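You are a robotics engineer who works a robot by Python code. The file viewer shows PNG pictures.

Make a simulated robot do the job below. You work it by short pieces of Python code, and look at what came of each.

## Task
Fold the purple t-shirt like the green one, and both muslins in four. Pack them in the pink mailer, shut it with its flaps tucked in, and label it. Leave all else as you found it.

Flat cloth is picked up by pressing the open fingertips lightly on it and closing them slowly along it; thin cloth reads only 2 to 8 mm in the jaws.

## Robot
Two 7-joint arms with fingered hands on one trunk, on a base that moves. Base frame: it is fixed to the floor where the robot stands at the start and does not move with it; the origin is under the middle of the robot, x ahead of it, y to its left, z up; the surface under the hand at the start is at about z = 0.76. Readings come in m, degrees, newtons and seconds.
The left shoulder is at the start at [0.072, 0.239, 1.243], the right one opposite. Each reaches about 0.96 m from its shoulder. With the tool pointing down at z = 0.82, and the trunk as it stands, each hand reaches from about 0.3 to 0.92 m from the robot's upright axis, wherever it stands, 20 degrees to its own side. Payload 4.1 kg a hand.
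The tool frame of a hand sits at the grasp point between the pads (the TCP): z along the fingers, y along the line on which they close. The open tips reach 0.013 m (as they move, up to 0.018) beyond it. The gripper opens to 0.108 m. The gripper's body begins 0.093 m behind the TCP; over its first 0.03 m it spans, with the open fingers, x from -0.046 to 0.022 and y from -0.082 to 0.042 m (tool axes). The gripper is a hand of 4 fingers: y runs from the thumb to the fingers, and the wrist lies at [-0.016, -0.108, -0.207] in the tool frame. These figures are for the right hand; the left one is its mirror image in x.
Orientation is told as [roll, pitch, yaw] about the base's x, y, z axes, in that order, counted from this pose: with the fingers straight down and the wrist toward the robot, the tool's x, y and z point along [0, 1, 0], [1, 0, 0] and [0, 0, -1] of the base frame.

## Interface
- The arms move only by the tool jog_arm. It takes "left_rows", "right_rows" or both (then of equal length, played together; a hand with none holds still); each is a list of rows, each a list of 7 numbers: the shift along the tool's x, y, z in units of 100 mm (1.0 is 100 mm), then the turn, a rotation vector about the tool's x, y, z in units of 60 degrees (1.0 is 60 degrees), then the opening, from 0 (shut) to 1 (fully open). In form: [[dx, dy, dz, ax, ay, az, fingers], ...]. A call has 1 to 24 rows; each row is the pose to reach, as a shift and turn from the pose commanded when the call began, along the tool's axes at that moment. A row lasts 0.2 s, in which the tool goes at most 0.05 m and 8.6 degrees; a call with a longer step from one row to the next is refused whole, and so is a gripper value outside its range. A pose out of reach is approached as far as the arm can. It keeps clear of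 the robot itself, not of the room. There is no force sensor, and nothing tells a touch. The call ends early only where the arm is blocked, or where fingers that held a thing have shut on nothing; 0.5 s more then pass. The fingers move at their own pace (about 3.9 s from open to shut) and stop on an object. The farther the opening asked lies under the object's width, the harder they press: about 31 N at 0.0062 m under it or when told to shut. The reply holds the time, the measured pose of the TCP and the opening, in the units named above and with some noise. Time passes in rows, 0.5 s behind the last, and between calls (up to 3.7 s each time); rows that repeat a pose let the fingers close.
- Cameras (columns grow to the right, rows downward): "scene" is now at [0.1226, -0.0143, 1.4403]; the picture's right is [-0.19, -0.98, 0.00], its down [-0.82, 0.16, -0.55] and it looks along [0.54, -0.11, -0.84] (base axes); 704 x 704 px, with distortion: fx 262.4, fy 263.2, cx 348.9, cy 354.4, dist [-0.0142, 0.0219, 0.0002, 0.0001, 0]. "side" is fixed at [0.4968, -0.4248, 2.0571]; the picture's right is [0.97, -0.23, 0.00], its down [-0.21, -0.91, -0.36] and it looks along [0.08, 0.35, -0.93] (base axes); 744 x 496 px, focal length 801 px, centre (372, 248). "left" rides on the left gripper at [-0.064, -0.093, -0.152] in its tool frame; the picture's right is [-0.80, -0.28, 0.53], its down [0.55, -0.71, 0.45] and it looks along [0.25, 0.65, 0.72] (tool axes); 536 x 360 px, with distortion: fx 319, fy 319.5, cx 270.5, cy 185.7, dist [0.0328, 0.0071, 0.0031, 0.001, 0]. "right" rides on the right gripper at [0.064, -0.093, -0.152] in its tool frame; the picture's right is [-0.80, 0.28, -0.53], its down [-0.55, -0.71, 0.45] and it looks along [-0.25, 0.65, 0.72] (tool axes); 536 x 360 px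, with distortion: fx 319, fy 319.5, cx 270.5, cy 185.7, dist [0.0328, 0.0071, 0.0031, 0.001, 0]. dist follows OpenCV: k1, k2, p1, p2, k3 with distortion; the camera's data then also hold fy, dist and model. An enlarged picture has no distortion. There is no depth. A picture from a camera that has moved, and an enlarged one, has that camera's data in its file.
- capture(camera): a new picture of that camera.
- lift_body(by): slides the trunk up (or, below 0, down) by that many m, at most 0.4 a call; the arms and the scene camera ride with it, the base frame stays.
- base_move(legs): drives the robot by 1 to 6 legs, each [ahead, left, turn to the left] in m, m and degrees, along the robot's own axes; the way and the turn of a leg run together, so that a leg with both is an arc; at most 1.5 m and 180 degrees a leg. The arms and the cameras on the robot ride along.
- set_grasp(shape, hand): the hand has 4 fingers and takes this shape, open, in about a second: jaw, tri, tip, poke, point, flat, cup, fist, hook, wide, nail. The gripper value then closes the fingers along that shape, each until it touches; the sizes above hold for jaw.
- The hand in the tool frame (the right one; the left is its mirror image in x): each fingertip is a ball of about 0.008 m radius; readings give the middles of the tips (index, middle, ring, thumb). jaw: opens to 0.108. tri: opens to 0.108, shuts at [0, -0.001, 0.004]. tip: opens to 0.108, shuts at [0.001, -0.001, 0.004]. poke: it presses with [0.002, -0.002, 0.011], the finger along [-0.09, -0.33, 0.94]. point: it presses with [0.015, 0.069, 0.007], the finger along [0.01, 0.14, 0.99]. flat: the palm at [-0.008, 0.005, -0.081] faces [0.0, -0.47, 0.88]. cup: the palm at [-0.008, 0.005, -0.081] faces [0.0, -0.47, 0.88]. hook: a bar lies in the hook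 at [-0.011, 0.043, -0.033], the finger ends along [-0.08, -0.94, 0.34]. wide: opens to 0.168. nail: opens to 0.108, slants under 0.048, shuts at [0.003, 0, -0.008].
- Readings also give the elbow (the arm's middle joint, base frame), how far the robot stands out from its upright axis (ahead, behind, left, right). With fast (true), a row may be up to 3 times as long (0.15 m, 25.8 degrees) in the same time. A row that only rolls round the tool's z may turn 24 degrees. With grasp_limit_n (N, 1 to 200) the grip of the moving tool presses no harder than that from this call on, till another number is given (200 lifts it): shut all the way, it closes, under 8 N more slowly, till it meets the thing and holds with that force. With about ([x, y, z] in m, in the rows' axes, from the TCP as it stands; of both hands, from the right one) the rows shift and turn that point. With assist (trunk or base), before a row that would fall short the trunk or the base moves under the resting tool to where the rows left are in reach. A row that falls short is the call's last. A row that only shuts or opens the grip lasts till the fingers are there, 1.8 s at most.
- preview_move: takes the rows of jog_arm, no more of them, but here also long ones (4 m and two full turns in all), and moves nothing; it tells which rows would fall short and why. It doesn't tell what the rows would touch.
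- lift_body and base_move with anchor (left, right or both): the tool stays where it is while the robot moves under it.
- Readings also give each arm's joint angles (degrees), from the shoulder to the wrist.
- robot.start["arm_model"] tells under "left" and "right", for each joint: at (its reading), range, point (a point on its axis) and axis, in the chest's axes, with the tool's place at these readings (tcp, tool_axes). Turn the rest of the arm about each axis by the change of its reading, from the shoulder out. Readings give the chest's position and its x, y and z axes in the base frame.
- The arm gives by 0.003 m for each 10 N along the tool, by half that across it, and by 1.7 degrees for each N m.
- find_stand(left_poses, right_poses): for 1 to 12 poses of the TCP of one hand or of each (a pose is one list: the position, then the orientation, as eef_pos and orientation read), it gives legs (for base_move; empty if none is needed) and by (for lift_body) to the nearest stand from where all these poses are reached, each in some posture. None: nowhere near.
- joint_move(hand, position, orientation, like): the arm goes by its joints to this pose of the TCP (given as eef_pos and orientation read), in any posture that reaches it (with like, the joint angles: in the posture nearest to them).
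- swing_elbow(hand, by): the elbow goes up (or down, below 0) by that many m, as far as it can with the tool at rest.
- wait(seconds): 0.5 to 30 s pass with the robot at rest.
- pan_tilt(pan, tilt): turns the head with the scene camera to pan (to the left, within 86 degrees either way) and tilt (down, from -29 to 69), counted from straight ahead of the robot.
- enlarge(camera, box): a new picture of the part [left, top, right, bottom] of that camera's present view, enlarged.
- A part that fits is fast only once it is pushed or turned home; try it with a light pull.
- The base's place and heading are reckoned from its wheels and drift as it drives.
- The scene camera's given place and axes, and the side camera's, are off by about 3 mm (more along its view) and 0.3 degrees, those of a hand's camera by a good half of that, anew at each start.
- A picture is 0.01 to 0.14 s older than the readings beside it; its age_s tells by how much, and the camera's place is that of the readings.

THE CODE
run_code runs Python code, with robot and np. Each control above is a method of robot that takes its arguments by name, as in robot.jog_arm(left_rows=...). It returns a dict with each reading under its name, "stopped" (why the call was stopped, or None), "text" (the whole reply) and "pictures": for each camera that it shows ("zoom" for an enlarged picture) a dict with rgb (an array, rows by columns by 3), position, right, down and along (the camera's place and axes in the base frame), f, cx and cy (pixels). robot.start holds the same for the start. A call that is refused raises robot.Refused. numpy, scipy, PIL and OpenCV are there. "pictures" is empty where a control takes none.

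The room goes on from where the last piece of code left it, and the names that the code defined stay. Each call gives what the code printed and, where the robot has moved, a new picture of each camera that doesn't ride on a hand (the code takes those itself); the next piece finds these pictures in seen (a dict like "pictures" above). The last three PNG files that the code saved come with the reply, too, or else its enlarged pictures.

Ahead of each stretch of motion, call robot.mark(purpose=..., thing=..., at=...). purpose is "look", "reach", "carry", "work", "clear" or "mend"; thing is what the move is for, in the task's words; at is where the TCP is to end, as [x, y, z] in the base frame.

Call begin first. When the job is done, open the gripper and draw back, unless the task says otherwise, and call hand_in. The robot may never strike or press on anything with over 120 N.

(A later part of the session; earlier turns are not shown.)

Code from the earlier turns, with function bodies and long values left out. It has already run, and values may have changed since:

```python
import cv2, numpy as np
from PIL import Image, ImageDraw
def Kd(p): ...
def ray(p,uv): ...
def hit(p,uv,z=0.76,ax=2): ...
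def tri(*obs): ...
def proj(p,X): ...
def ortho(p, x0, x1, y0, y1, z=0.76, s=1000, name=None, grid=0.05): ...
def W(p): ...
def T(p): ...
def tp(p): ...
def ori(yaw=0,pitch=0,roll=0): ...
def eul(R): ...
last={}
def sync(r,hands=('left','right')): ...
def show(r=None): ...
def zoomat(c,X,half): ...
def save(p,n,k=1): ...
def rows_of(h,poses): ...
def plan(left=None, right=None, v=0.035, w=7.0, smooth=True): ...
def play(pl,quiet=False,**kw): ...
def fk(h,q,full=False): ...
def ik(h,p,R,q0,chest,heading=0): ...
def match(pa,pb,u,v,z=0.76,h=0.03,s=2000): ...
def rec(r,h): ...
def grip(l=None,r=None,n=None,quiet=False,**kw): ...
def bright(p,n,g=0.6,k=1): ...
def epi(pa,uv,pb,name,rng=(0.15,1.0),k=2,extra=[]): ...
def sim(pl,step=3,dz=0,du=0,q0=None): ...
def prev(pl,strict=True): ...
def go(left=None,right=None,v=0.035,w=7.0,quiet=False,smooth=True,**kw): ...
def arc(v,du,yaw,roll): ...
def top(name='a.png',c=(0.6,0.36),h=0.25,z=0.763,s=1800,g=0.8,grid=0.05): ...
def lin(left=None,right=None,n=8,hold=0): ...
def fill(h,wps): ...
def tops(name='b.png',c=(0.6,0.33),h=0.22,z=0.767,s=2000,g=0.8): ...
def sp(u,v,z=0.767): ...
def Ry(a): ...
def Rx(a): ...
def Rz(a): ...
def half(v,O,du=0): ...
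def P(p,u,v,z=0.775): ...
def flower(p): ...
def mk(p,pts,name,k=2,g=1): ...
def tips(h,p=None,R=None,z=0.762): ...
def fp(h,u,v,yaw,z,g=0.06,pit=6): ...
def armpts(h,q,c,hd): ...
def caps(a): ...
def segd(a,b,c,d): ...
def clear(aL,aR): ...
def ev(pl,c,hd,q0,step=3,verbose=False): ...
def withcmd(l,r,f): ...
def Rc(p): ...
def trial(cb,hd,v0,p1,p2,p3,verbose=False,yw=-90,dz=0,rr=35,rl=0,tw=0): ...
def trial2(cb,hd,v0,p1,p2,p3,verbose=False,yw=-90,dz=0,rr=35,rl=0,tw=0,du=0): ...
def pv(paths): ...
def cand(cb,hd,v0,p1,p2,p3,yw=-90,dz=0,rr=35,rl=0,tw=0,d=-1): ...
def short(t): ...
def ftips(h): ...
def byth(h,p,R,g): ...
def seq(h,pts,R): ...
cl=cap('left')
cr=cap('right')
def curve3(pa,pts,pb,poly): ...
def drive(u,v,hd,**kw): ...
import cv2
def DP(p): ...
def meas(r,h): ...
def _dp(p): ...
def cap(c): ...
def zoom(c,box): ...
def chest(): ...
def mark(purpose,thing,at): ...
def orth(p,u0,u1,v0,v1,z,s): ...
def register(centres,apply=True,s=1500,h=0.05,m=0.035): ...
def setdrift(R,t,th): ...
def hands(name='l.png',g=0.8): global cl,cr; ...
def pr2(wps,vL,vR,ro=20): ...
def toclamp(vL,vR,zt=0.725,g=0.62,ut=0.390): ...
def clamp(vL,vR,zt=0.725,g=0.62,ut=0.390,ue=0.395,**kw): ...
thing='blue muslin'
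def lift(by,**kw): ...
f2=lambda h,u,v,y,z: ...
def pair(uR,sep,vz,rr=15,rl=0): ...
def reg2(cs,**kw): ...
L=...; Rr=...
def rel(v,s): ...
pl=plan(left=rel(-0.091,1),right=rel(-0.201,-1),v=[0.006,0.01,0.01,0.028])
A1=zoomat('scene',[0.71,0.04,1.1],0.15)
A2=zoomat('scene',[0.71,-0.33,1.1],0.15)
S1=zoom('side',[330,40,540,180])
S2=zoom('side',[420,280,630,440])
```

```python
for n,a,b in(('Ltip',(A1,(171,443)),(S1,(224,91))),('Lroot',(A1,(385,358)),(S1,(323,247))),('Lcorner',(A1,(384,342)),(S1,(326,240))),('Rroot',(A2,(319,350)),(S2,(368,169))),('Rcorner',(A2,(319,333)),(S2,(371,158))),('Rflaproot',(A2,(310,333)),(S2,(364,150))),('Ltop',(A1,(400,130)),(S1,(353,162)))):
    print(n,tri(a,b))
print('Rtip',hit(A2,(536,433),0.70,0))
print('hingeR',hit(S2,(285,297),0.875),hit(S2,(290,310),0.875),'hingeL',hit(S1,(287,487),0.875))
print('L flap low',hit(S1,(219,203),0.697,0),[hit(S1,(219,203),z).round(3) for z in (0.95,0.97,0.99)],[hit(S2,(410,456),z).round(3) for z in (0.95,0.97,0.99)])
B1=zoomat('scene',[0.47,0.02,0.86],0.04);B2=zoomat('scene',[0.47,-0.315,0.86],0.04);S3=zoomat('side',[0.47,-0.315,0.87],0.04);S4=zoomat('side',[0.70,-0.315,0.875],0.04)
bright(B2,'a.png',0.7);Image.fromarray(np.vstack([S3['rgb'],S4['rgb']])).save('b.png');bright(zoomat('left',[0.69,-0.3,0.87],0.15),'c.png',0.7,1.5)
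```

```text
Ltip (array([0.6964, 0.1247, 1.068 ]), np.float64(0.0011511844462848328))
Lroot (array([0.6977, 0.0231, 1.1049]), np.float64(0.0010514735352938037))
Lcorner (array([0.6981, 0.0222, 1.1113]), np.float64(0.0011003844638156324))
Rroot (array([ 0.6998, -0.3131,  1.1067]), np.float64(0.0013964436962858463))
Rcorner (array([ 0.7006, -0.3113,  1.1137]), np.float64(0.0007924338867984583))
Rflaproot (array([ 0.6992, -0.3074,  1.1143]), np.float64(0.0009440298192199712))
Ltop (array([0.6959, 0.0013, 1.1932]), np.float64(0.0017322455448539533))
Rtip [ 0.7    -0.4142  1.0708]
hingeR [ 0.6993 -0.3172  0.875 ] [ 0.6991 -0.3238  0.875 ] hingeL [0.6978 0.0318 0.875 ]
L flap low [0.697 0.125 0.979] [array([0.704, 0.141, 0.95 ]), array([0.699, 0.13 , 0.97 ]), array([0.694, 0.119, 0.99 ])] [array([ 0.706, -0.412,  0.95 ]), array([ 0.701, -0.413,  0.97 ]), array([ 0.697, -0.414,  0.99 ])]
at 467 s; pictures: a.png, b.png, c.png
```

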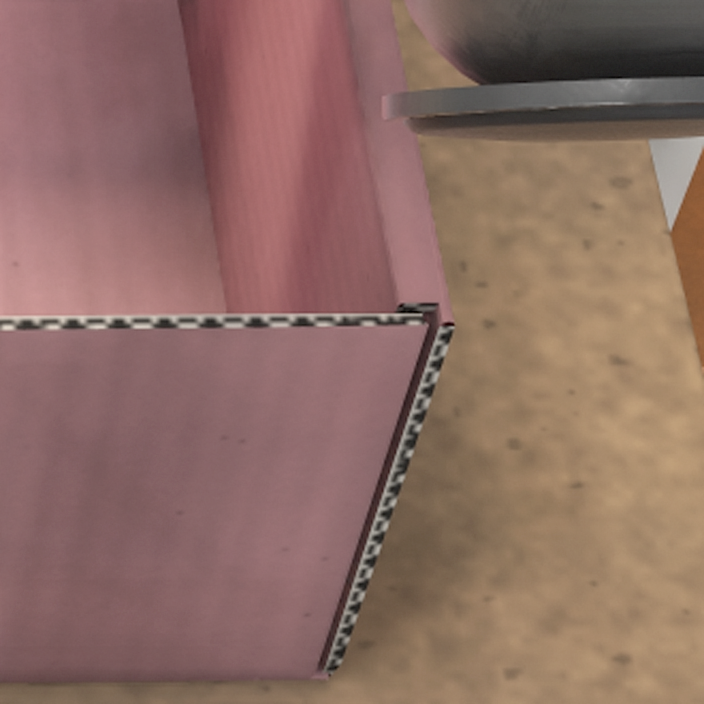

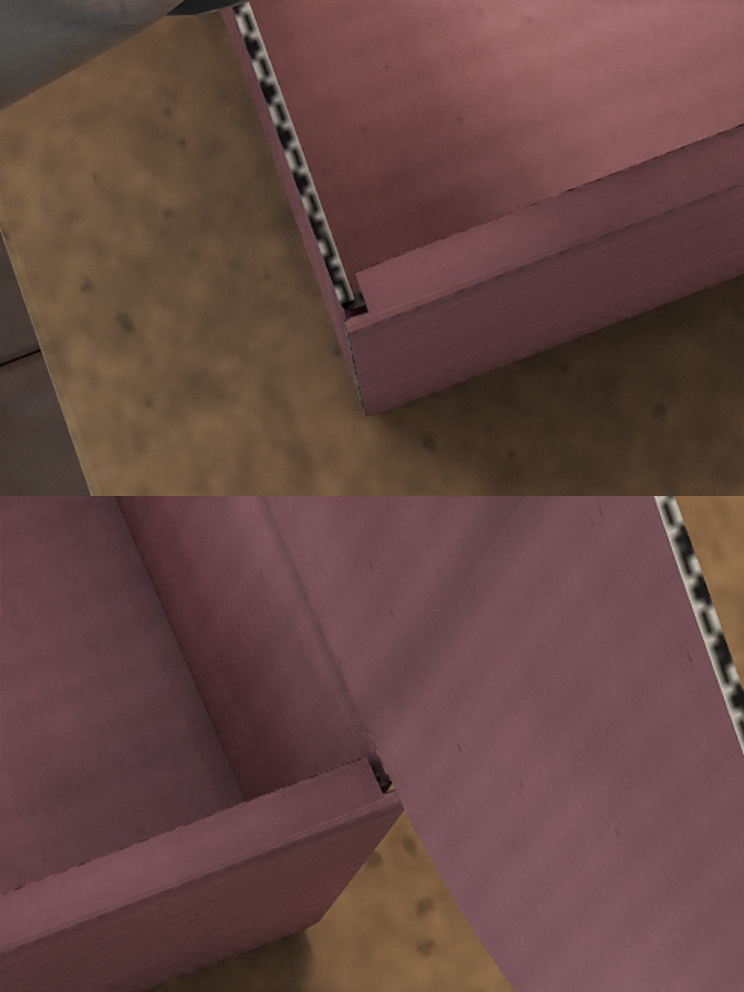

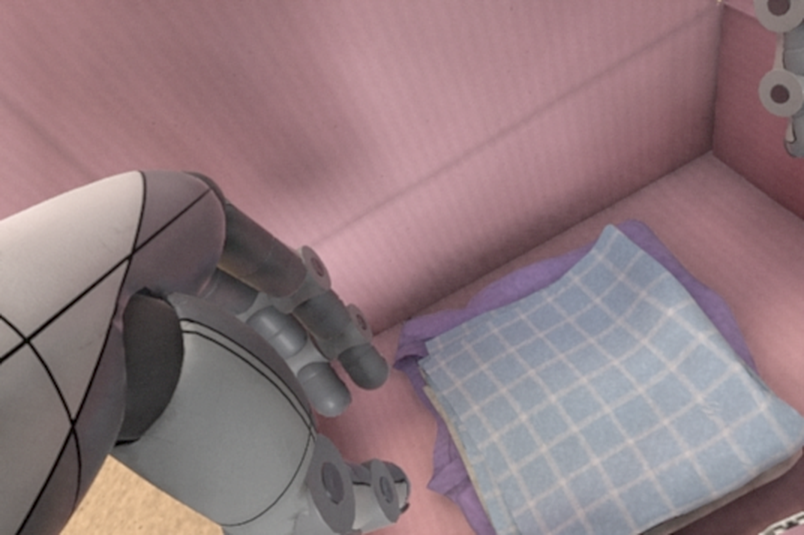

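```python
sd=cap('side');ps=cap('scene')
Z1=zoom('scene',[420,60,580,220]);Z2=zoom('side',[500,300,744,463])
bright(Z1,'a.png',0.7);bright(Z2,'b.png',0.7)
for px in((441,916-496),(548,850-496),(690,735-496)):
    print([hit(S2,px,z).round(3) for z in(1.15,1.285,1.42)])
for z in (1.13,1.145,1.16): print(hit(A2,(682,280),z).round(3))
```

```text
[array([ 0.674, -0.417,  1.15 ]), array([ 0.639, -0.427,  1.285]), array([ 0.604, -0.437,  1.42 ])]
[array([ 0.721, -0.408,  1.15 ]), array([ 0.679, -0.42 ,  1.285]), array([ 0.637, -0.431,  1.42 ])]
[array([ 0.789, -0.388,  1.15 ]), array([ 0.737, -0.402,  1.285]), array([ 0.685, -0.417,  1.42 ])]
[ 0.712 -0.459  1.13 ]
[ 0.68  -0.444  1.145]
[ 0.648 -0.429  1.16 ]
at 467 s; pictures: a.png, b.png
```

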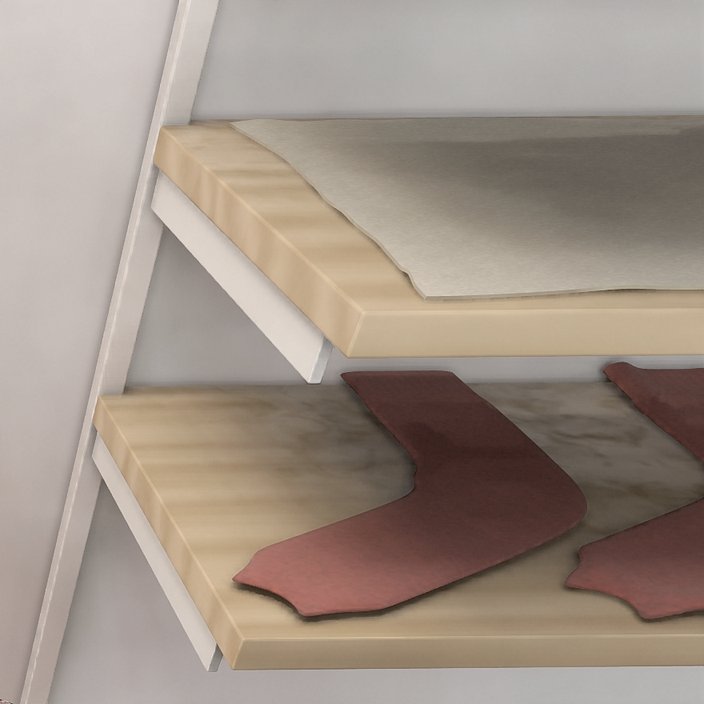

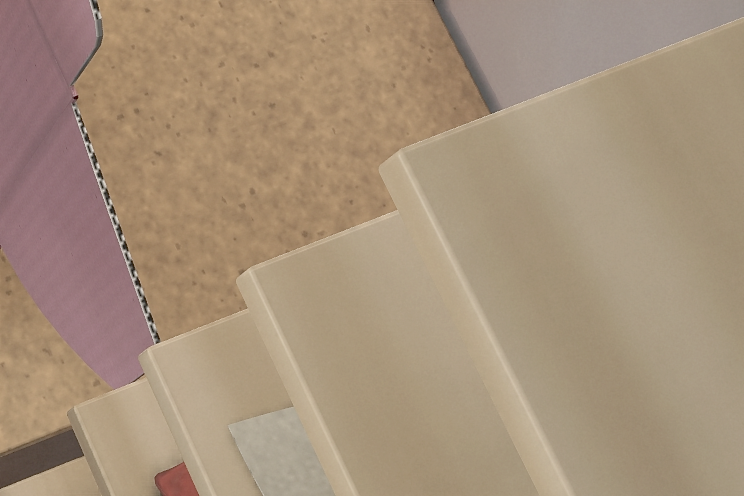

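```python
print(tri((Z1,(243,640)),(Z2,(77,406))),tri((Z1,(232,668)),(Z2,(68,412))))
print(tri((Z1,(364,312)),(Z2,(147,348))),tri((Z1,(348,357)),(Z2,(139,355))))
print(hit(Z1,(208,670),-0.46,1),hit(Z1,(105,395),1.0,0))
```

```text
(array([ 0.6398, -0.4261,  1.1634]), np.float64(0.0009356043034271015)) (array([ 0.639 , -0.4258,  1.1498]), np.float64(0.0012520966267107435))
(array([ 0.6384, -0.4254,  1.2939]), np.float64(0.0012959813967992845)) (array([ 0.6389, -0.4257,  1.2789]), np.float64(0.0010283049493657942))
[ 0.7467 -0.46    1.096 ] [ 1.     -0.4332  1.1575]
at 467 s; pictures: none, as the robot has not moved
```

```python
HU={'left':0.698,'right':0.701};HZ=0.877;CV={'left':0.022,'right':-0.312}
def flap_pose(h,be,th,piv=0,de=0,s=0.170,d=0.084,g=0.0,back=0.0):
    sg=1 if h=='left' else -1;b,t,pv_,dl=np.radians([be,th,piv,de])
    ew=np.array([0,sg,0.]);es=np.array([-np.cos(t),0,np.sin(t)]);en=np.array([-np.sin(t),0,-np.cos(t)])
    ed=np.cos(b)*ew+np.sin(b)*en;m=np.sin(b)*ew-np.cos(b)*en
    p=np.array([HU[h],CV[h],HZ])+s*es+d*ed
    z0=-(np.cos(pv_)*ed+np.sin(pv_)*es);z=np.cos(dl)*z0+np.sin(dl)*m;y=np.cos(dl)*m-np.sin(dl)*z0
    R=np.array([np.cross(y,z),y,z]).T
    return (p-0.0035*z+back*(-z0),R,g)
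def approach(h):
    sg=1 if h=='left' else -1
    return [([0.56,CV[h]+sg*0.03,1.0],ori(sg*12,-8,-sg*50),0.35),([0.63,CV[h]+sg*0.125,1.04],ori(sg*22,0,-sg*85),0.38),flap_pose(h,0,90,0,15,g=0.38,back=0.042),flap_pose(h,0,90,0,12,g=0.3)]
def foldpath(h):
    o=[flap_pose(h,b,90-4*np.sin(np.radians(min(b,90)*2))*0,0,np.interp(b,[0,30,98],[12,18,-18])) for b in np.linspace(7,98,14)]
    return o
def lowerpath(h):
    return [flap_pose(h,98,t,np.interp(t,[39,90],[61,0]),-18) for t in np.linspace(86,39,12)]
pa=plan(left=approach('left'),right=approach('right'))
def sub(L,n): return [L[i] for i in np.unique(np.linspace(0,len(L)-1,n).round().astype(int))]
def shifted(P,du=0,dz=0): return [(np.array(p)-[du,0,dz],R,g) for p,R,g in P]
for du,dz in((0,0),(0.05,0),(0.05,-0.08)):
    print(du,dz,short(pv({h:shifted(sub(pa[h],9)+sub(foldpath(h),8)+sub(lowerpath(h),7),du,dz) for h in pa})))
full={h:pa[h]+foldpath(h)+lowerpath(h) for h in pa}
print(ev(full,chest()[0],chest()[1],{h:last[h+'_joint angles'] for h in pa},3,True)[:3])
```

```text
0 0 every row is in reach
0.05 0 every row is in reach
0.05 -0.08 left hand would fall short: row 16 (row 16: the arm would meet the robot's body; short by 0.009 m and 3.0 degrees; another posture of the arm reaches the last pose; with 
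0 [ 30.  18. -30. 116.  14. -96.  50.] [ 61.  52. -78. 121.  31. -70.  96.] [0. 0.] cl 0.07 elL [0.21 0.18 0.94] elR [ 0.3  -0.61  1.17]
3 [ 23.  20. -17. 120.  22. -83.  50.] [ 49.  61. -68. 122.  24. -51. 103.] [0. 0.] cl 0.20 elL [0.16 0.2  0.92] elR [ 0.23 -0.67  1.15]
6 [ 17.  19.  -2. 120.  35. -71.  48.] [ 32.  65. -52. 118.  17. -31. 110.] [0. 0.] cl 0.30 elL [0.13 0.21 0.91] elR [ 0.16 -0.7   1.11]
9 [ 17.  18.   9. 112.  51. -61.  47.] [ 23.  61. -39. 108.  21. -13. 114.] [0. 0.] cl 0.36 elL [0.13 0.2  0.91] elR [ 0.13 -0.7   1.08]
12 [ 22.  16.  18. 100.  66. -55.  45.] [ 24.  57. -36.  95.  30.   3. 118.] [0. 0.] cl 0.36 elL [0.16 0.2  0.92] elR [ 0.14 -0.68  1.06]
15 [ 33.  18.  20.  81.  78. -59.  32.] [ 42.  55. -57.  74.  29.  23. 129.] [0. 0.] cl 0.36 elL [0.23 0.19 0.96] elR [ 0.22 -0.65  1.1 ]
18 [ 26.   3.  22.  99.  52. -52.  46.] [ 24.  40. -27.  91.  10.  -6. 127.] [0. 0.] cl 0.36 elL [0.18 0.11 0.92] elR [ 0.16 -0.61  0.99]
21 [ 25. -20.  27. 110.  19. -44.  49.] [ 15.  16. -12. 101. -21. -27. 128.] [0. 0.] cl 0.31 elL [ 0.15 -0.04  0.92] elR [ 0.12 -0.48  0.9 ]
24 [ 17. -22.  13. 109. -10. -30.  75.] [ 13.   3.  -9. 103. -38. -33. 129.] [0. 0.] cl 0.22 elL [ 0.11 -0.05  0.91] elR [ 0.1  -0.39  0.88]
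27 [ 12. -22.   3. 102. -56. -25. 120.] [ 12.  -8.  -8. 100. -60. -36. 138.] [0. 0.] cl 0.15 elL [ 0.08 -0.05  0.9 ] elR [ 0.09 -0.32  0.88]
30 [ 13. -22.  -2.  95. -85. -35. 149.] [ 14. -13. -11.  94. -79. -46. 152.] [0. 0.] cl 0.06 elL [ 0.08 -0.05  0.91] elR [ 0.1  -0.29  0.89]
33 [  6. -22.  -7.  99. -82. -37. 147.] [  8. -14. -14.  99. -78. -46. 150.] [0. 0.] cl 0.06 elL [ 0.04 -0.06  0.9 ] elR [ 0.06 -0.28  0.88]
36 [ -1. -22. -10. 102. -80. -36. 147.] [  2. -14. -16. 102. -76. -45. 150.] [0. 0.] cl 0.07 elL [ 0.01 -0.06  0.89] elR [ 0.02 -0.28  0.88]
39 [ -6. -21. -11. 103. -79. -35. 148.] [ -3. -14. -18. 103. -76. -44. 152.] [0. 0.] cl 0.08 elL [-0.02 -0.05  0.89] elR [-0.01 -0.29  0.88]
42 [ -9. -20. -12. 102. -78. -33. 151.] [ -7. -12. -18. 101. -75. -41. 155.] [0. 0.] cl 0.09 elL [-0.04 -0.05  0.89] elR [-0.03 -0.3   0.87]
(np.float64(0.011268405425660443), np.float64(0.06060766332568542), np.float64(1.0000000000000036))
at 467 s; pictures: scene, side
```

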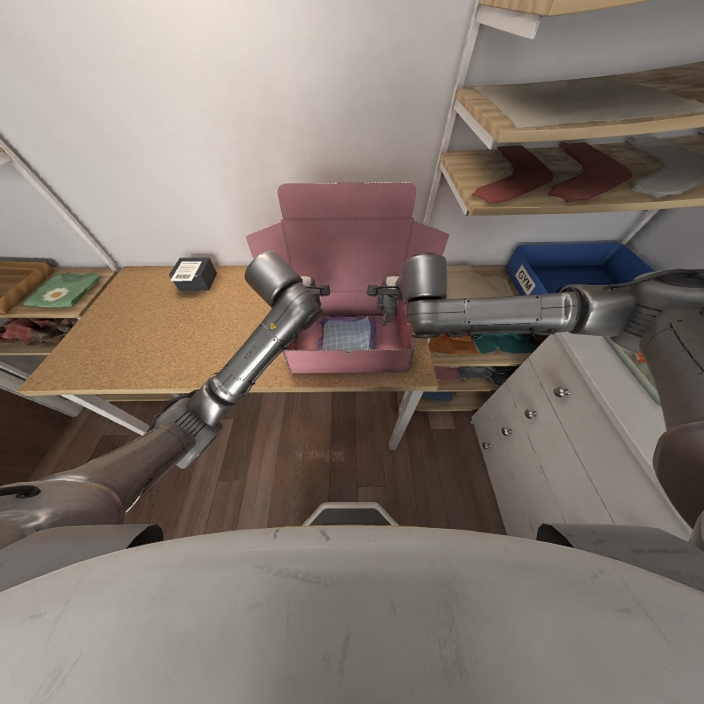

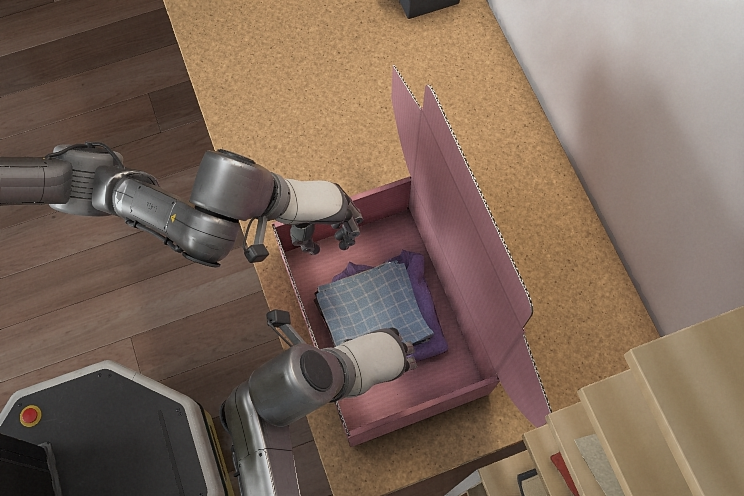

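```python
def boxd(p,lo,hi): return np.linalg.norm(np.maximum(0,np.maximum(np.array(lo)-p,p-np.array(hi))))
def shelfclear(P,h='right'):
    sx=1 if h=='right' else -1;ax=np.array([0,0.6,0.8])
    w=np.array([-0.016*sx,-0.108,-0.207])
    parts={'wrist':(w,0.06),'rear':(w-0.05*ax,0.055),'front':(w+0.05*ax,0.05),'cam':(np.array([0.064*sx,-0.093,-0.152]),0.03),'back':(np.array([-0.013*sx,-0.005,-0.11]),0.045),'knuck':(np.array([-0.013*sx,0.02,-0.075]),0.04),'tips':(np.array([-0.01*sx,0.025,0]),0.03)}
    out={}
    for k_,(o,r_) in parts.items():
        out[k_]=round(min(min(boxd(p+R@o,[0.639,-1.2,1.148],[1,-0.426,1.6]),boxd(p+R@o,[0.655,-0.465,1.118],[1,-0.435,1.15]))-r_ for p,R,g in P),3)
    return out
print(shelfclear(full['right']))
for i in range(0,len(pa['right']),2): print(i,pa['right'][i][0].round(3),min(shelfclear([pa['right'][i]]).items(),key=lambda x:x[1]))
```

```text
{'wrist': np.float64(0.086), 'rear': np.float64(0.116), 'front': np.float64(0.077), 'cam': np.float64(0.042), 'back': np.float64(0.046), 'knuck': np.float64(0.044), 'tips': np.float64(0.052)}
0 [ 0.532 -0.243  0.943] ('back', np.float64(0.168))
2 [ 0.54  -0.271  0.96 ] ('back', np.float64(0.133))
4 [ 0.549 -0.304  0.978] ('back', np.float64(0.107))
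6 [ 0.559 -0.336  0.997] ('knuck', np.float64(0.087))
8 [ 0.581 -0.371  1.012] ('knuck', np.float64(0.07))
10 [ 0.607 -0.406  1.027] ('knuck', np.float64(0.06))
12 [ 0.641 -0.435  1.04 ] ('tips', np.float64(0.058))
14 [ 0.694 -0.43   1.046] ('cam', np.float64(0.052))
16 [ 0.7   -0.399  1.047] ('cam', np.float64(0.042))
at 467 s; pictures: none, as the robot has not moved
```

```python
thing='pink mailer dust flaps'
pl=plan(left=approach('left')[:3],right=approach('right')[:3]);prev(pl)
mark('reach',thing,pl['right'][-1][0]);r=play(pl);hands()
sc=zoomat('scene',[0.66,-0.145,1.0],0.40);bright(sc,'a.png',0.7,1.4)
```

```text
left p [0.6968 0.1506 1.0473] rpy [-89.8  -0.1  15. ] err_mm [-0.3 -0.7  0.3] w 0.039 q [31.3, 21.8, 18.1, 81.3, 81.7, -55.4, 33.3]
right p [ 0.699  -0.4417  1.0478] rpy [ 90.3   0.3 -14.8] err_mm [-1.1 -0.3  0.8] w 0.0405 q [40.3, 57.0, -55.0, 74.8, 29.3, 23.5, 130.0]
at 471 s; pictures: scene, side, l.png, a.png
```

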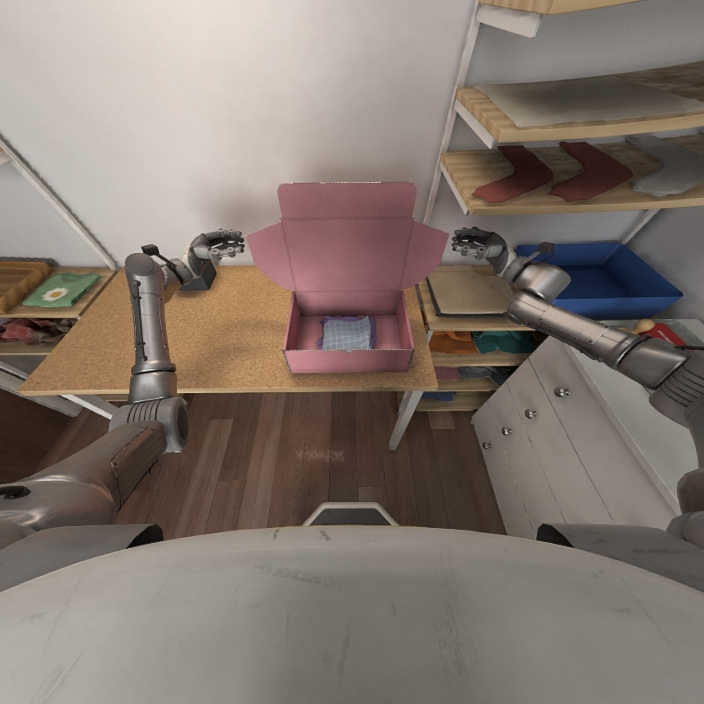

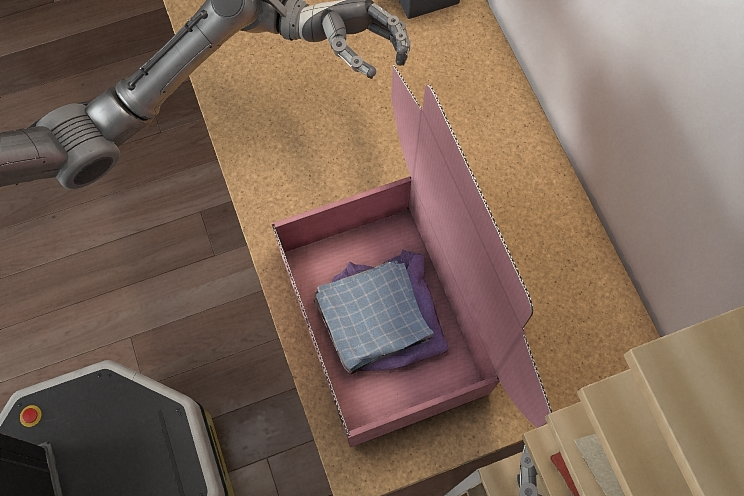

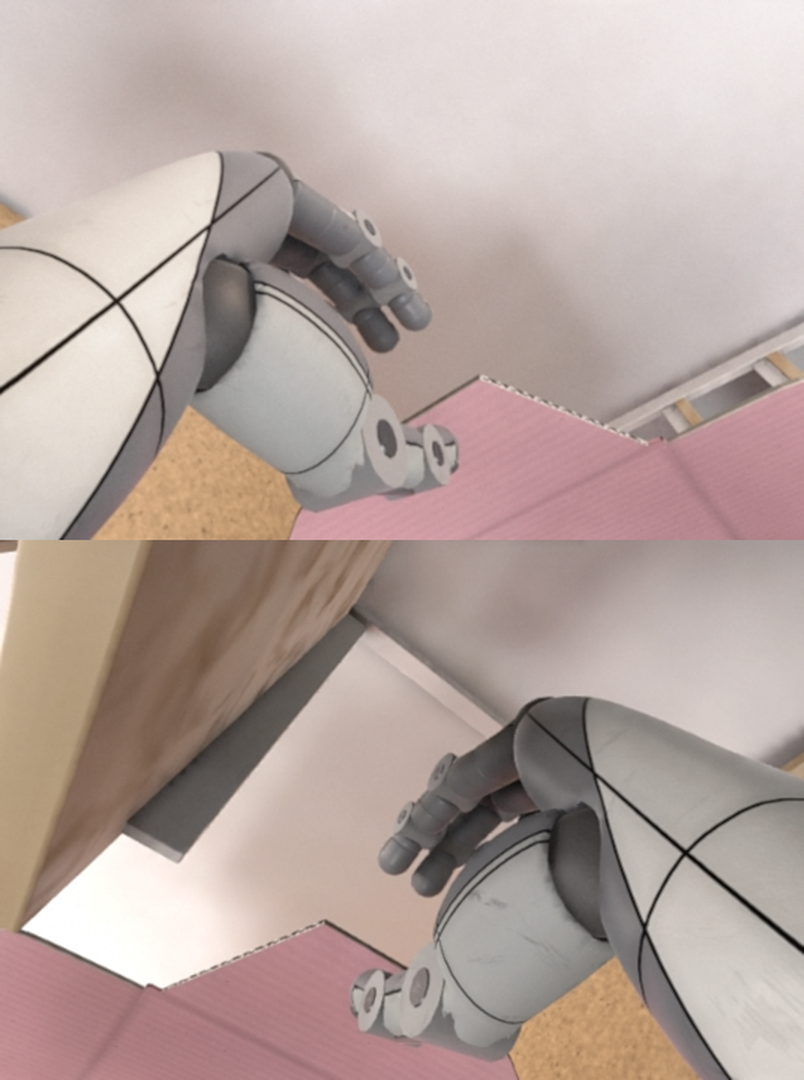

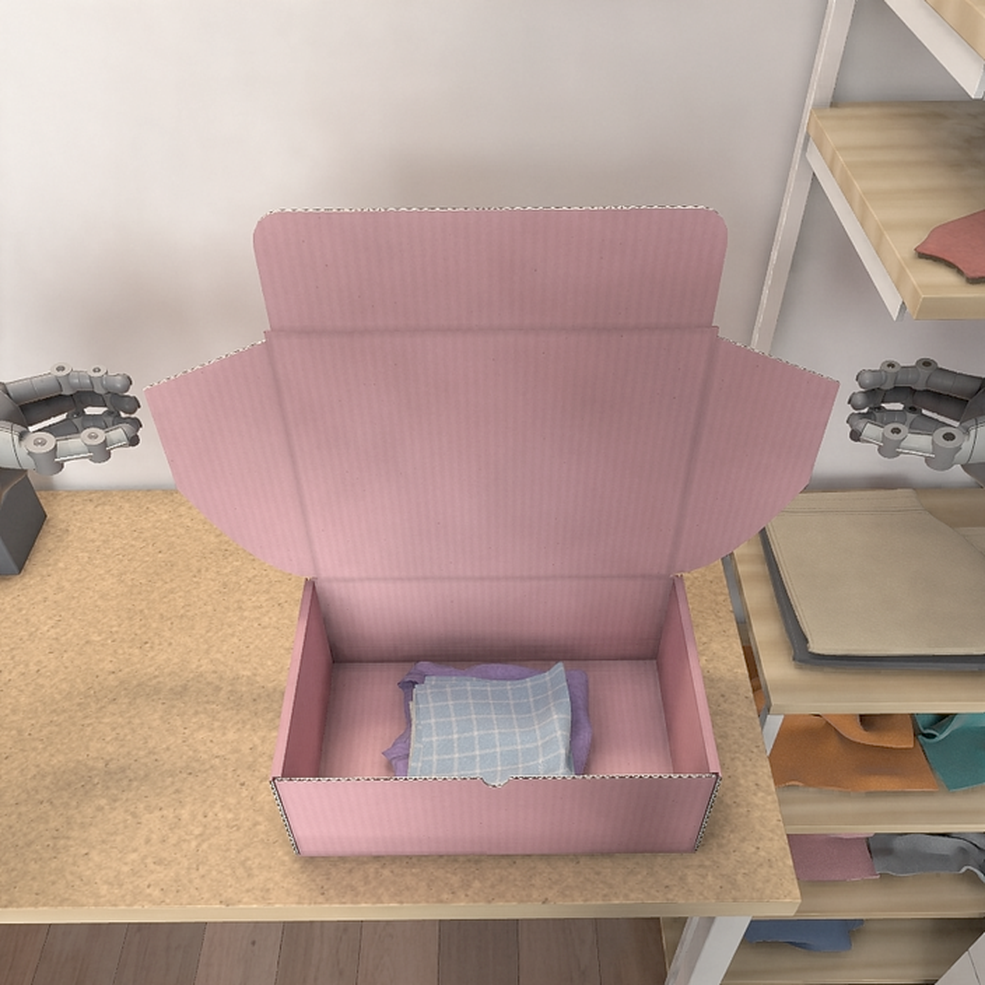

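```python
k=1.5
print('Ltip',tri((cl,(481/k,378/k)),(sc,(146/1.4,388/1.4))),'Rtip',tri((cr,(326/k,383/k)),(sc,(839/1.4,382/1.4))))
print('Lroot',tri((cl,(648/k,444/k)),(sc,(267/1.4,340/1.4))),'Rroot',tri((cr,(163/k,449/k)),(sc,(718/1.4,337/1.4))))
def orthoV(p,u,v0,v1,z0,z1,s,name,g=0.7):
    Z,V=np.meshgrid(z1-np.arange(int((z1-z0)*s))/s,v1-np.arange(int((v1-v0)*s))/s,indexing='ij')
    X=np.stack([np.full_like(Z,u),V,Z],-1).reshape(-1,3);uv=np.array(proj(p,X)).reshape(Z.shape+(2,)).astype(np.float32)
    a=cv2.remap(p['rgb'],uv[...,0],uv[...,1],cv2.INTER_CUBIC);return a
zc=zoomat('scene',[0.698,-0.145,1.0],0.30);a=orthoV(zc,0.698,-0.44,0.15,0.85,1.21,1500,None)
prof=a[200:400].astype(float).mean((0,2));vv=0.15-np.arange(len(prof))/1500
for lo,hi in((0.0,0.04),(-0.33,-0.29)):
    m=(vv>lo)&(vv<hi);print('crease',vv[m][np.argmin(prof[m])])
prof=a[:,300:600].astype(float).mean((1,2));zz_=1.21-np.arange(len(prof))/1500
for lo,hi in((1.10,1.13),(0.865,0.89)):
    m=(zz_>lo)&(zz_<hi);print('crease z',zz_[m][np.argmin(prof[m])])
Image.fromarray(a).save('a.png')
```

```text
Ltip (array([0.7024, 0.1264, 1.0652]), np.float64(0.0006713528132886893)) Rtip (array([ 0.7038, -0.4143,  1.0673]), np.float64(0.0019737939208816124))
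Lroot (array([0.7035, 0.0242, 1.1024]), np.float64(0.0005029006306229219)) Rroot (array([ 0.7036, -0.3128,  1.1038]), np.float64(0.0009416356217286518))
crease 0.02266666666666667
crease -0.30933333333333335
crease z 1.1133333333333333
crease z 0.8793333333333333
at 471 s; pictures: a.png
```

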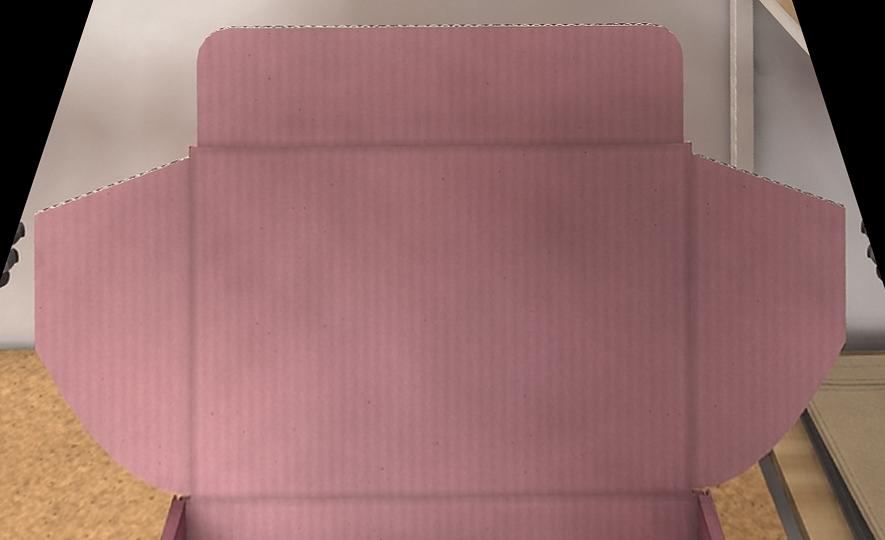

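```python
HU={'left':0.7015,'right':0.7025};HZ=0.8765;CV={'left':0.023,'right':-0.3105}
pl=plan(left=[flap_pose('left',0,90,0,12,g=0.22)],right=[flap_pose('right',0,90,0,12,g=0.22)],v=0.012)
mark('reach',thing,pl['right'][-1][0]);r=play(pl,quiet=True,grasp_limit_n=8)
r=grip(0,0,n=6,grasp_limit_n=8)
hands();sc=zoomat('scene',[0.66,-0.145,1.0],0.40);bright(sc,'a.png',0.7,1.4);print(ftips('left'),ftips('right'))
```

```text
left p [0.7008 0.1102 1.0468] rpy [-90.1  -0.3  12. ] err_mm [ 0.  -0.3  0.3] w 0.0 q [32.5, 19.7, 15.9, 81.2, 81.5, -55.4, 32.9]
right p [ 0.7017 -0.3985  1.0464] rpy [ 90.   -0.1 -12.1] err_mm [-0.1 -0.6 -0.1] w 0.0033 q [42.2, 54.3, -56.4, 75.5, 28.5, 22.2, 129.3]
[[0.7089 0.108  1.0558]
 [0.7082 0.1078 1.0371]
 [0.7079 0.112  1.0182]
 [0.693  0.1067 1.0467]] [[ 0.7104 -0.3957  1.054 ]
 [ 0.7097 -0.3971  1.0365]
 [ 0.7104 -0.3993  1.0202]
 [ 0.6957 -0.3945  1.0472]]
at 477 s; pictures: scene, side, l.png, a.png
```

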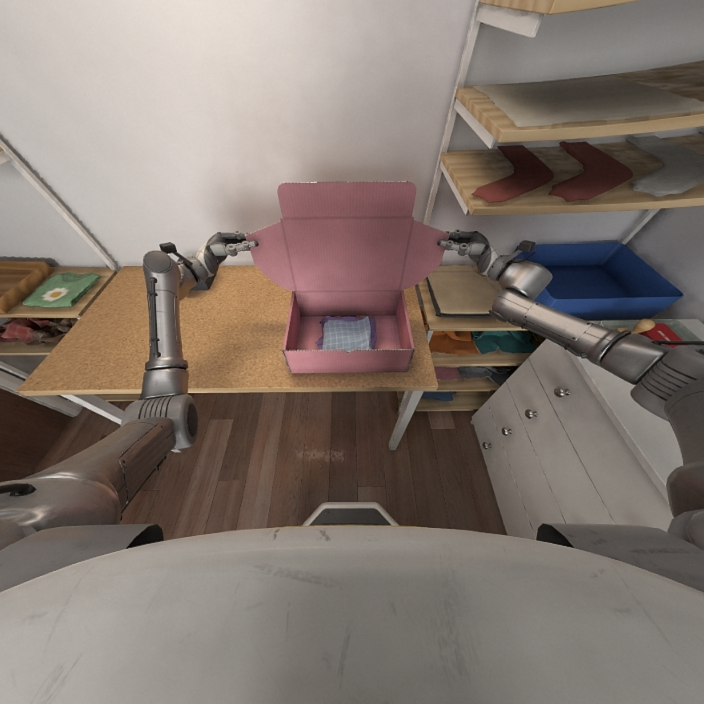

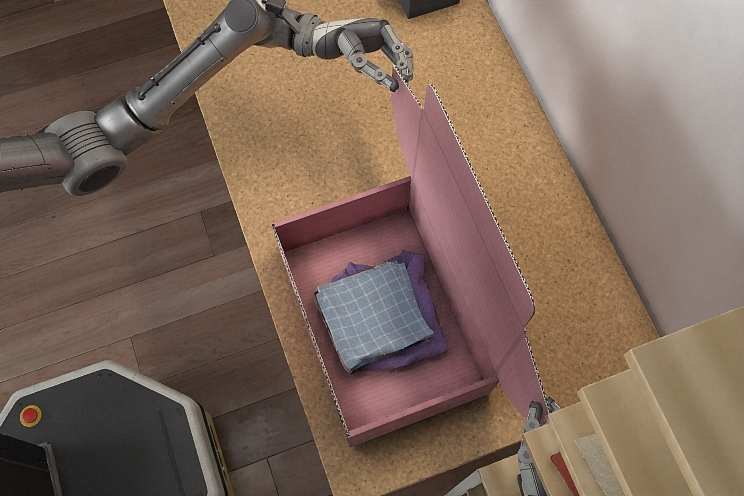

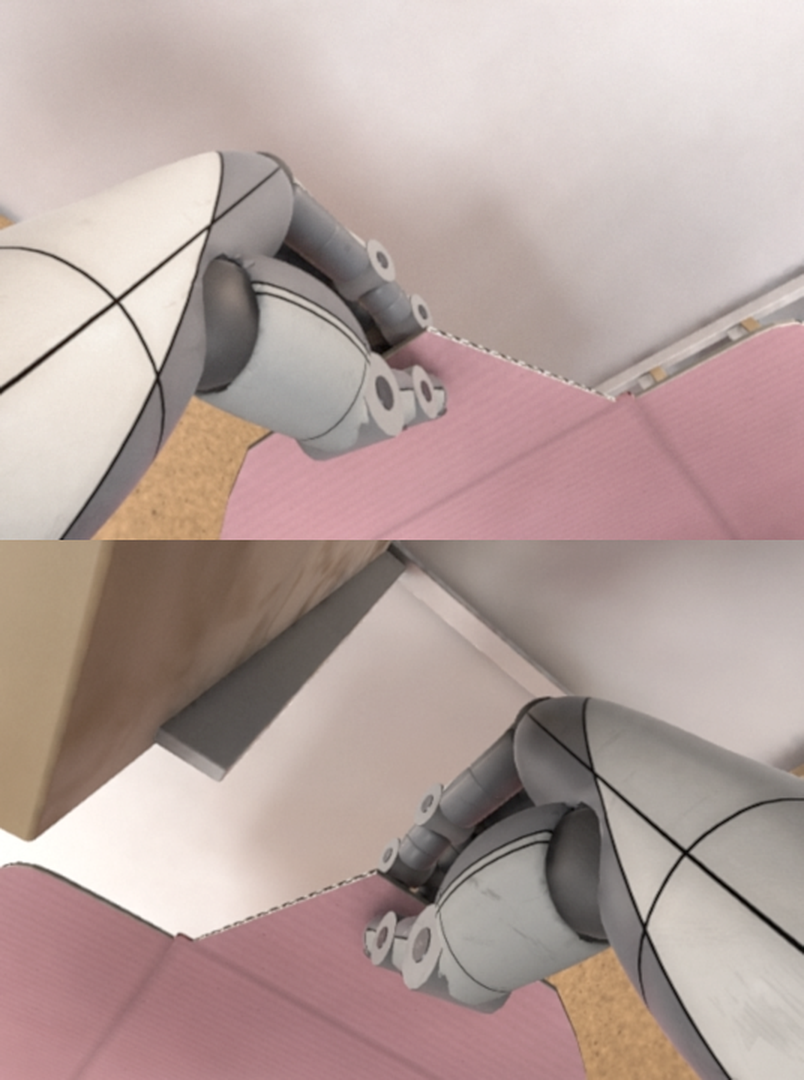

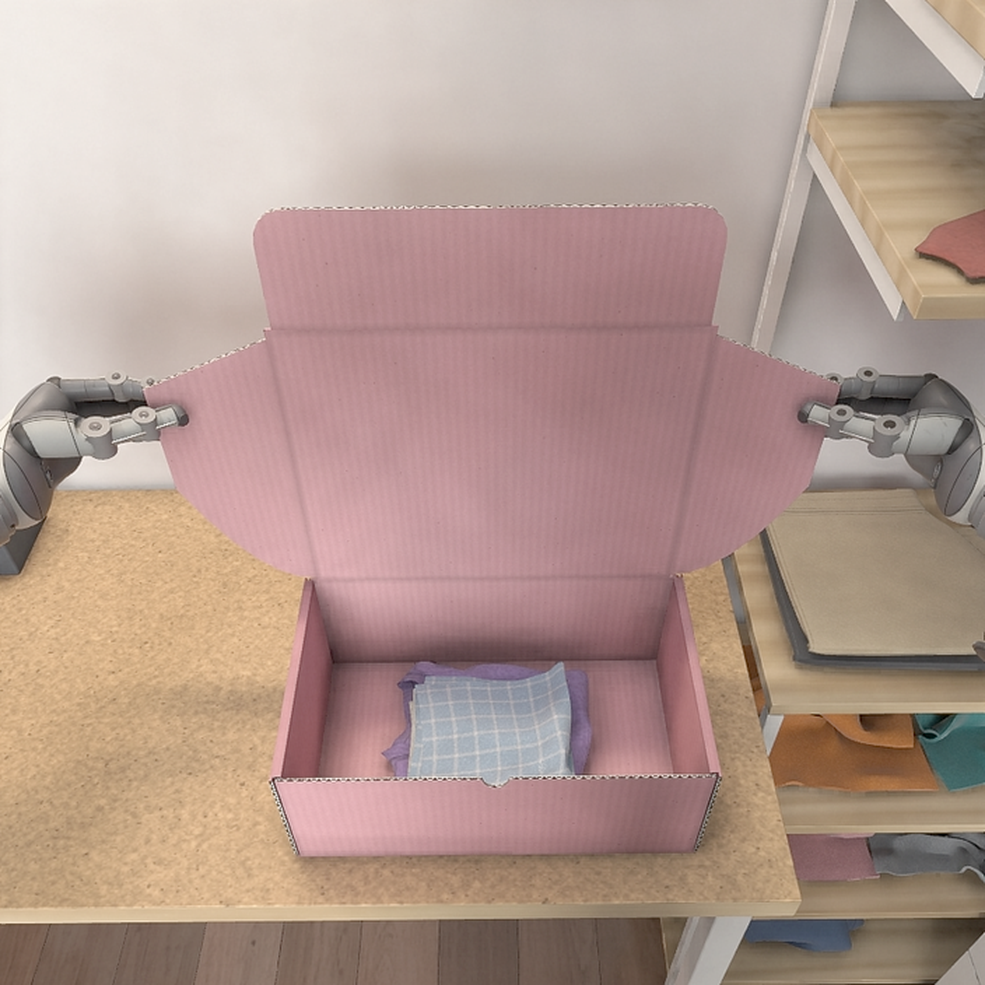

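```python
def fpath(h,bs): return [flap_pose(h,b,90,0,np.interp(b,[0,30,98],[12,16,-18])) for b in bs]
pl={h:fpath(h,np.linspace(6,45,8)) for h in('left','right')};prev(pl)
mark('work',thing,pl['right'][-1][0]);r=play(pl)
hands();sc=zoomat('scene',[0.62,-0.145,1.0],0.36);bright(sc,'a.png',0.7,1.4)
```

```text
left p [0.6372 0.0901 1.0472] rpy [-89.8   0.   53.9] err_mm [-2.   5.7  0.7] w 0.0003 q [47.2, 62.1, -61.2, 115.1, 156.8, 61.8, 7.5]
right p [ 0.6383 -0.3727  1.0475] rpy [ 90.    0.  -53.6] err_mm [-2.  -0.8  1. ] w 0.0039 q [14.1, 5.3, -6.2, 104.9, -19.1, -30.1, 113.9]
at 480 s; pictures: scene, side, l.png, a.png
```

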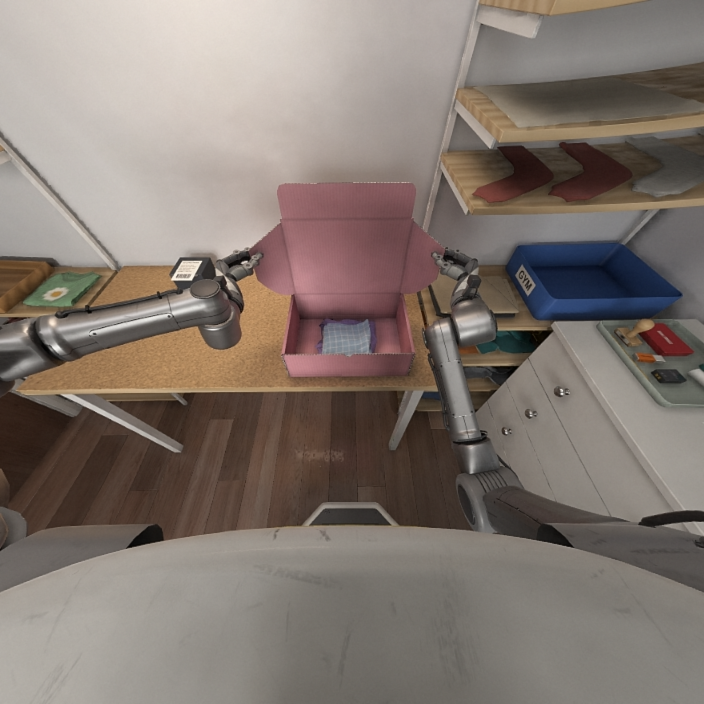

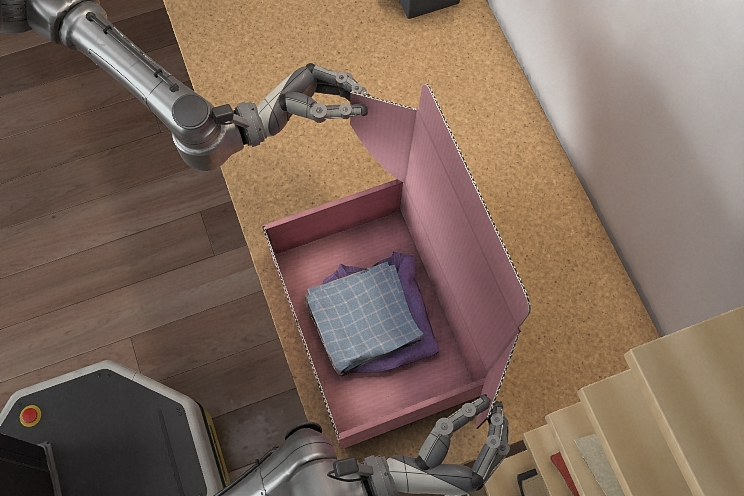

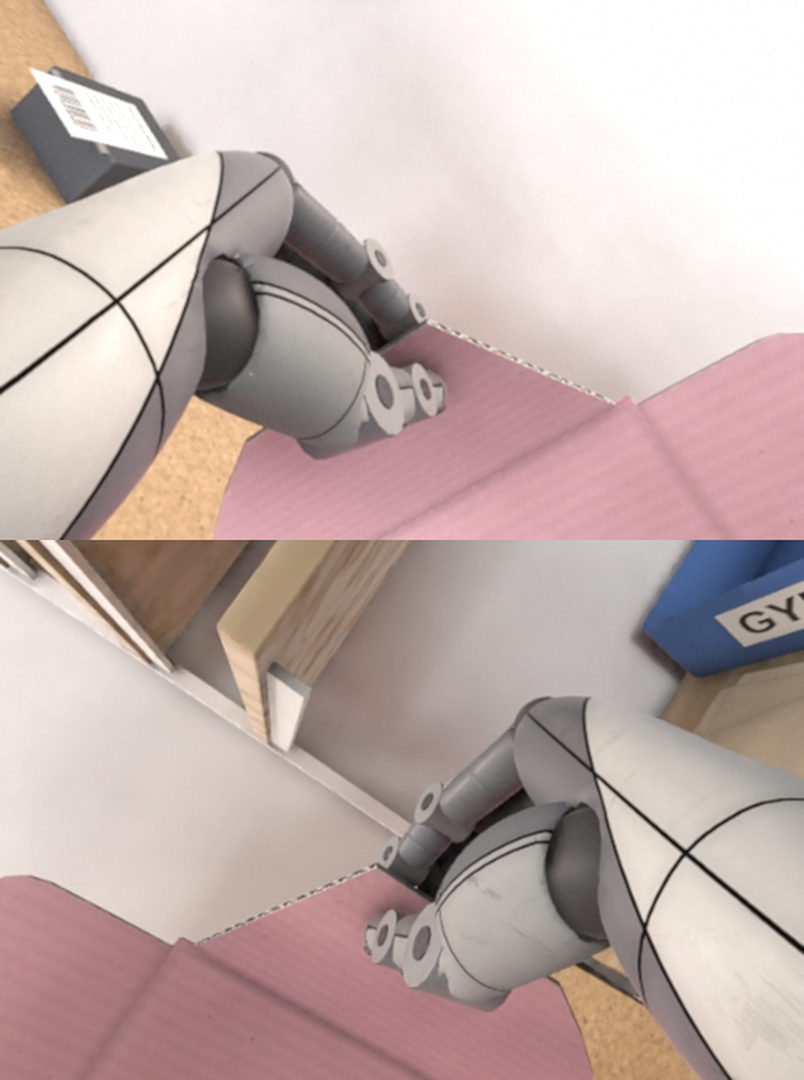

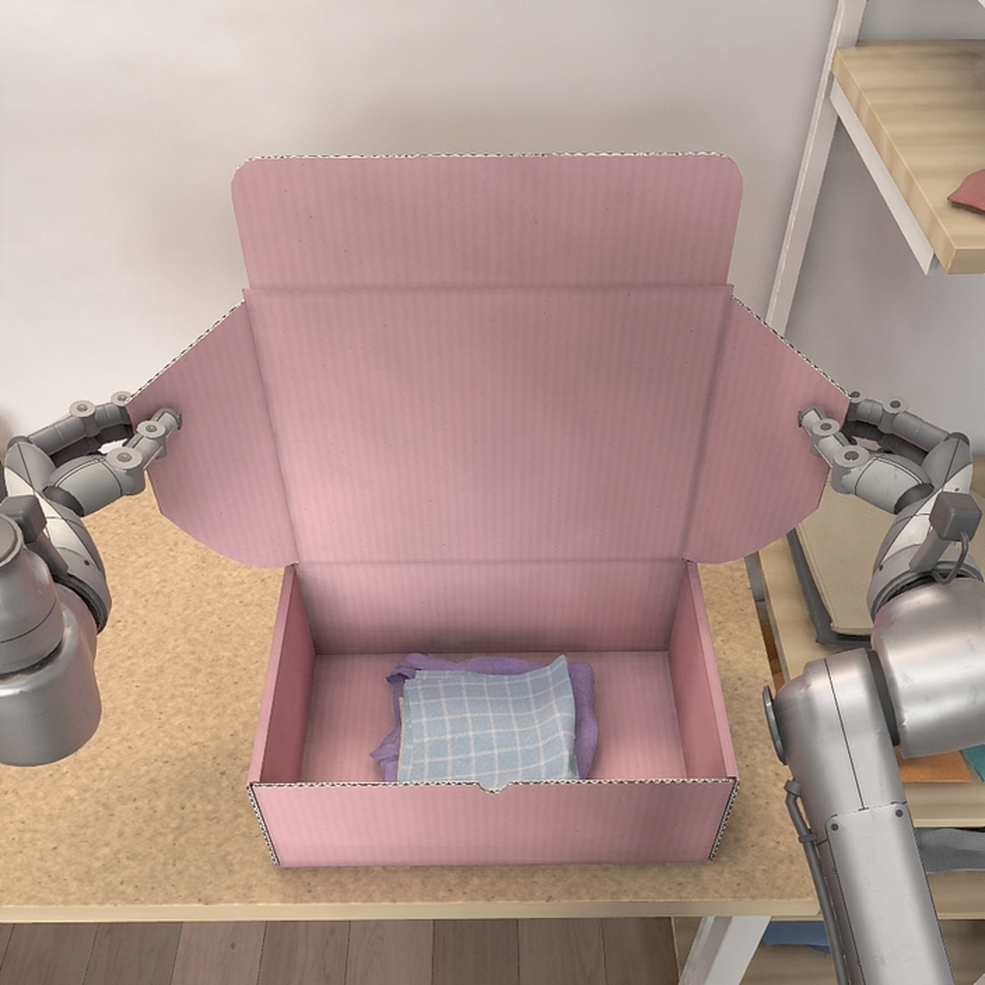

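```python
show()
sd=zoom('side',[250,60,580,460]);bright(sd,'a.png',0.7,2);sc=zoomat('scene',[0.62,-0.145,1.0],0.36);print(sd['rgb'].shape)
sA=zoom('side',[330,60,510,200]);sB=zoom('side',[420,290,600,430]);Image.fromarray(np.vstack([sA['rgb'],sB['rgb']])).save('b.png');print(sA['rgb'].shape)
```

```text
left p [0.6372 0.0901 1.0472] rpy [-89.8   0.   53.9] err_mm [-2.   5.7  0.7] w 0.0003 q [47.2, 62.1, -61.2, 115.1, 156.8, 61.8, 7.5]
right p [ 0.6383 -0.3727  1.0475] rpy [ 90.    0.  -53.6] err_mm [-2.  -0.8  1. ] w 0.0039 q [14.1, 5.3, -6.2, 104.9, -19.1, -30.1, 113.9]
(496, 744, 3)
(496, 744, 3)
at 480 s; pictures: a.png, b.png
```

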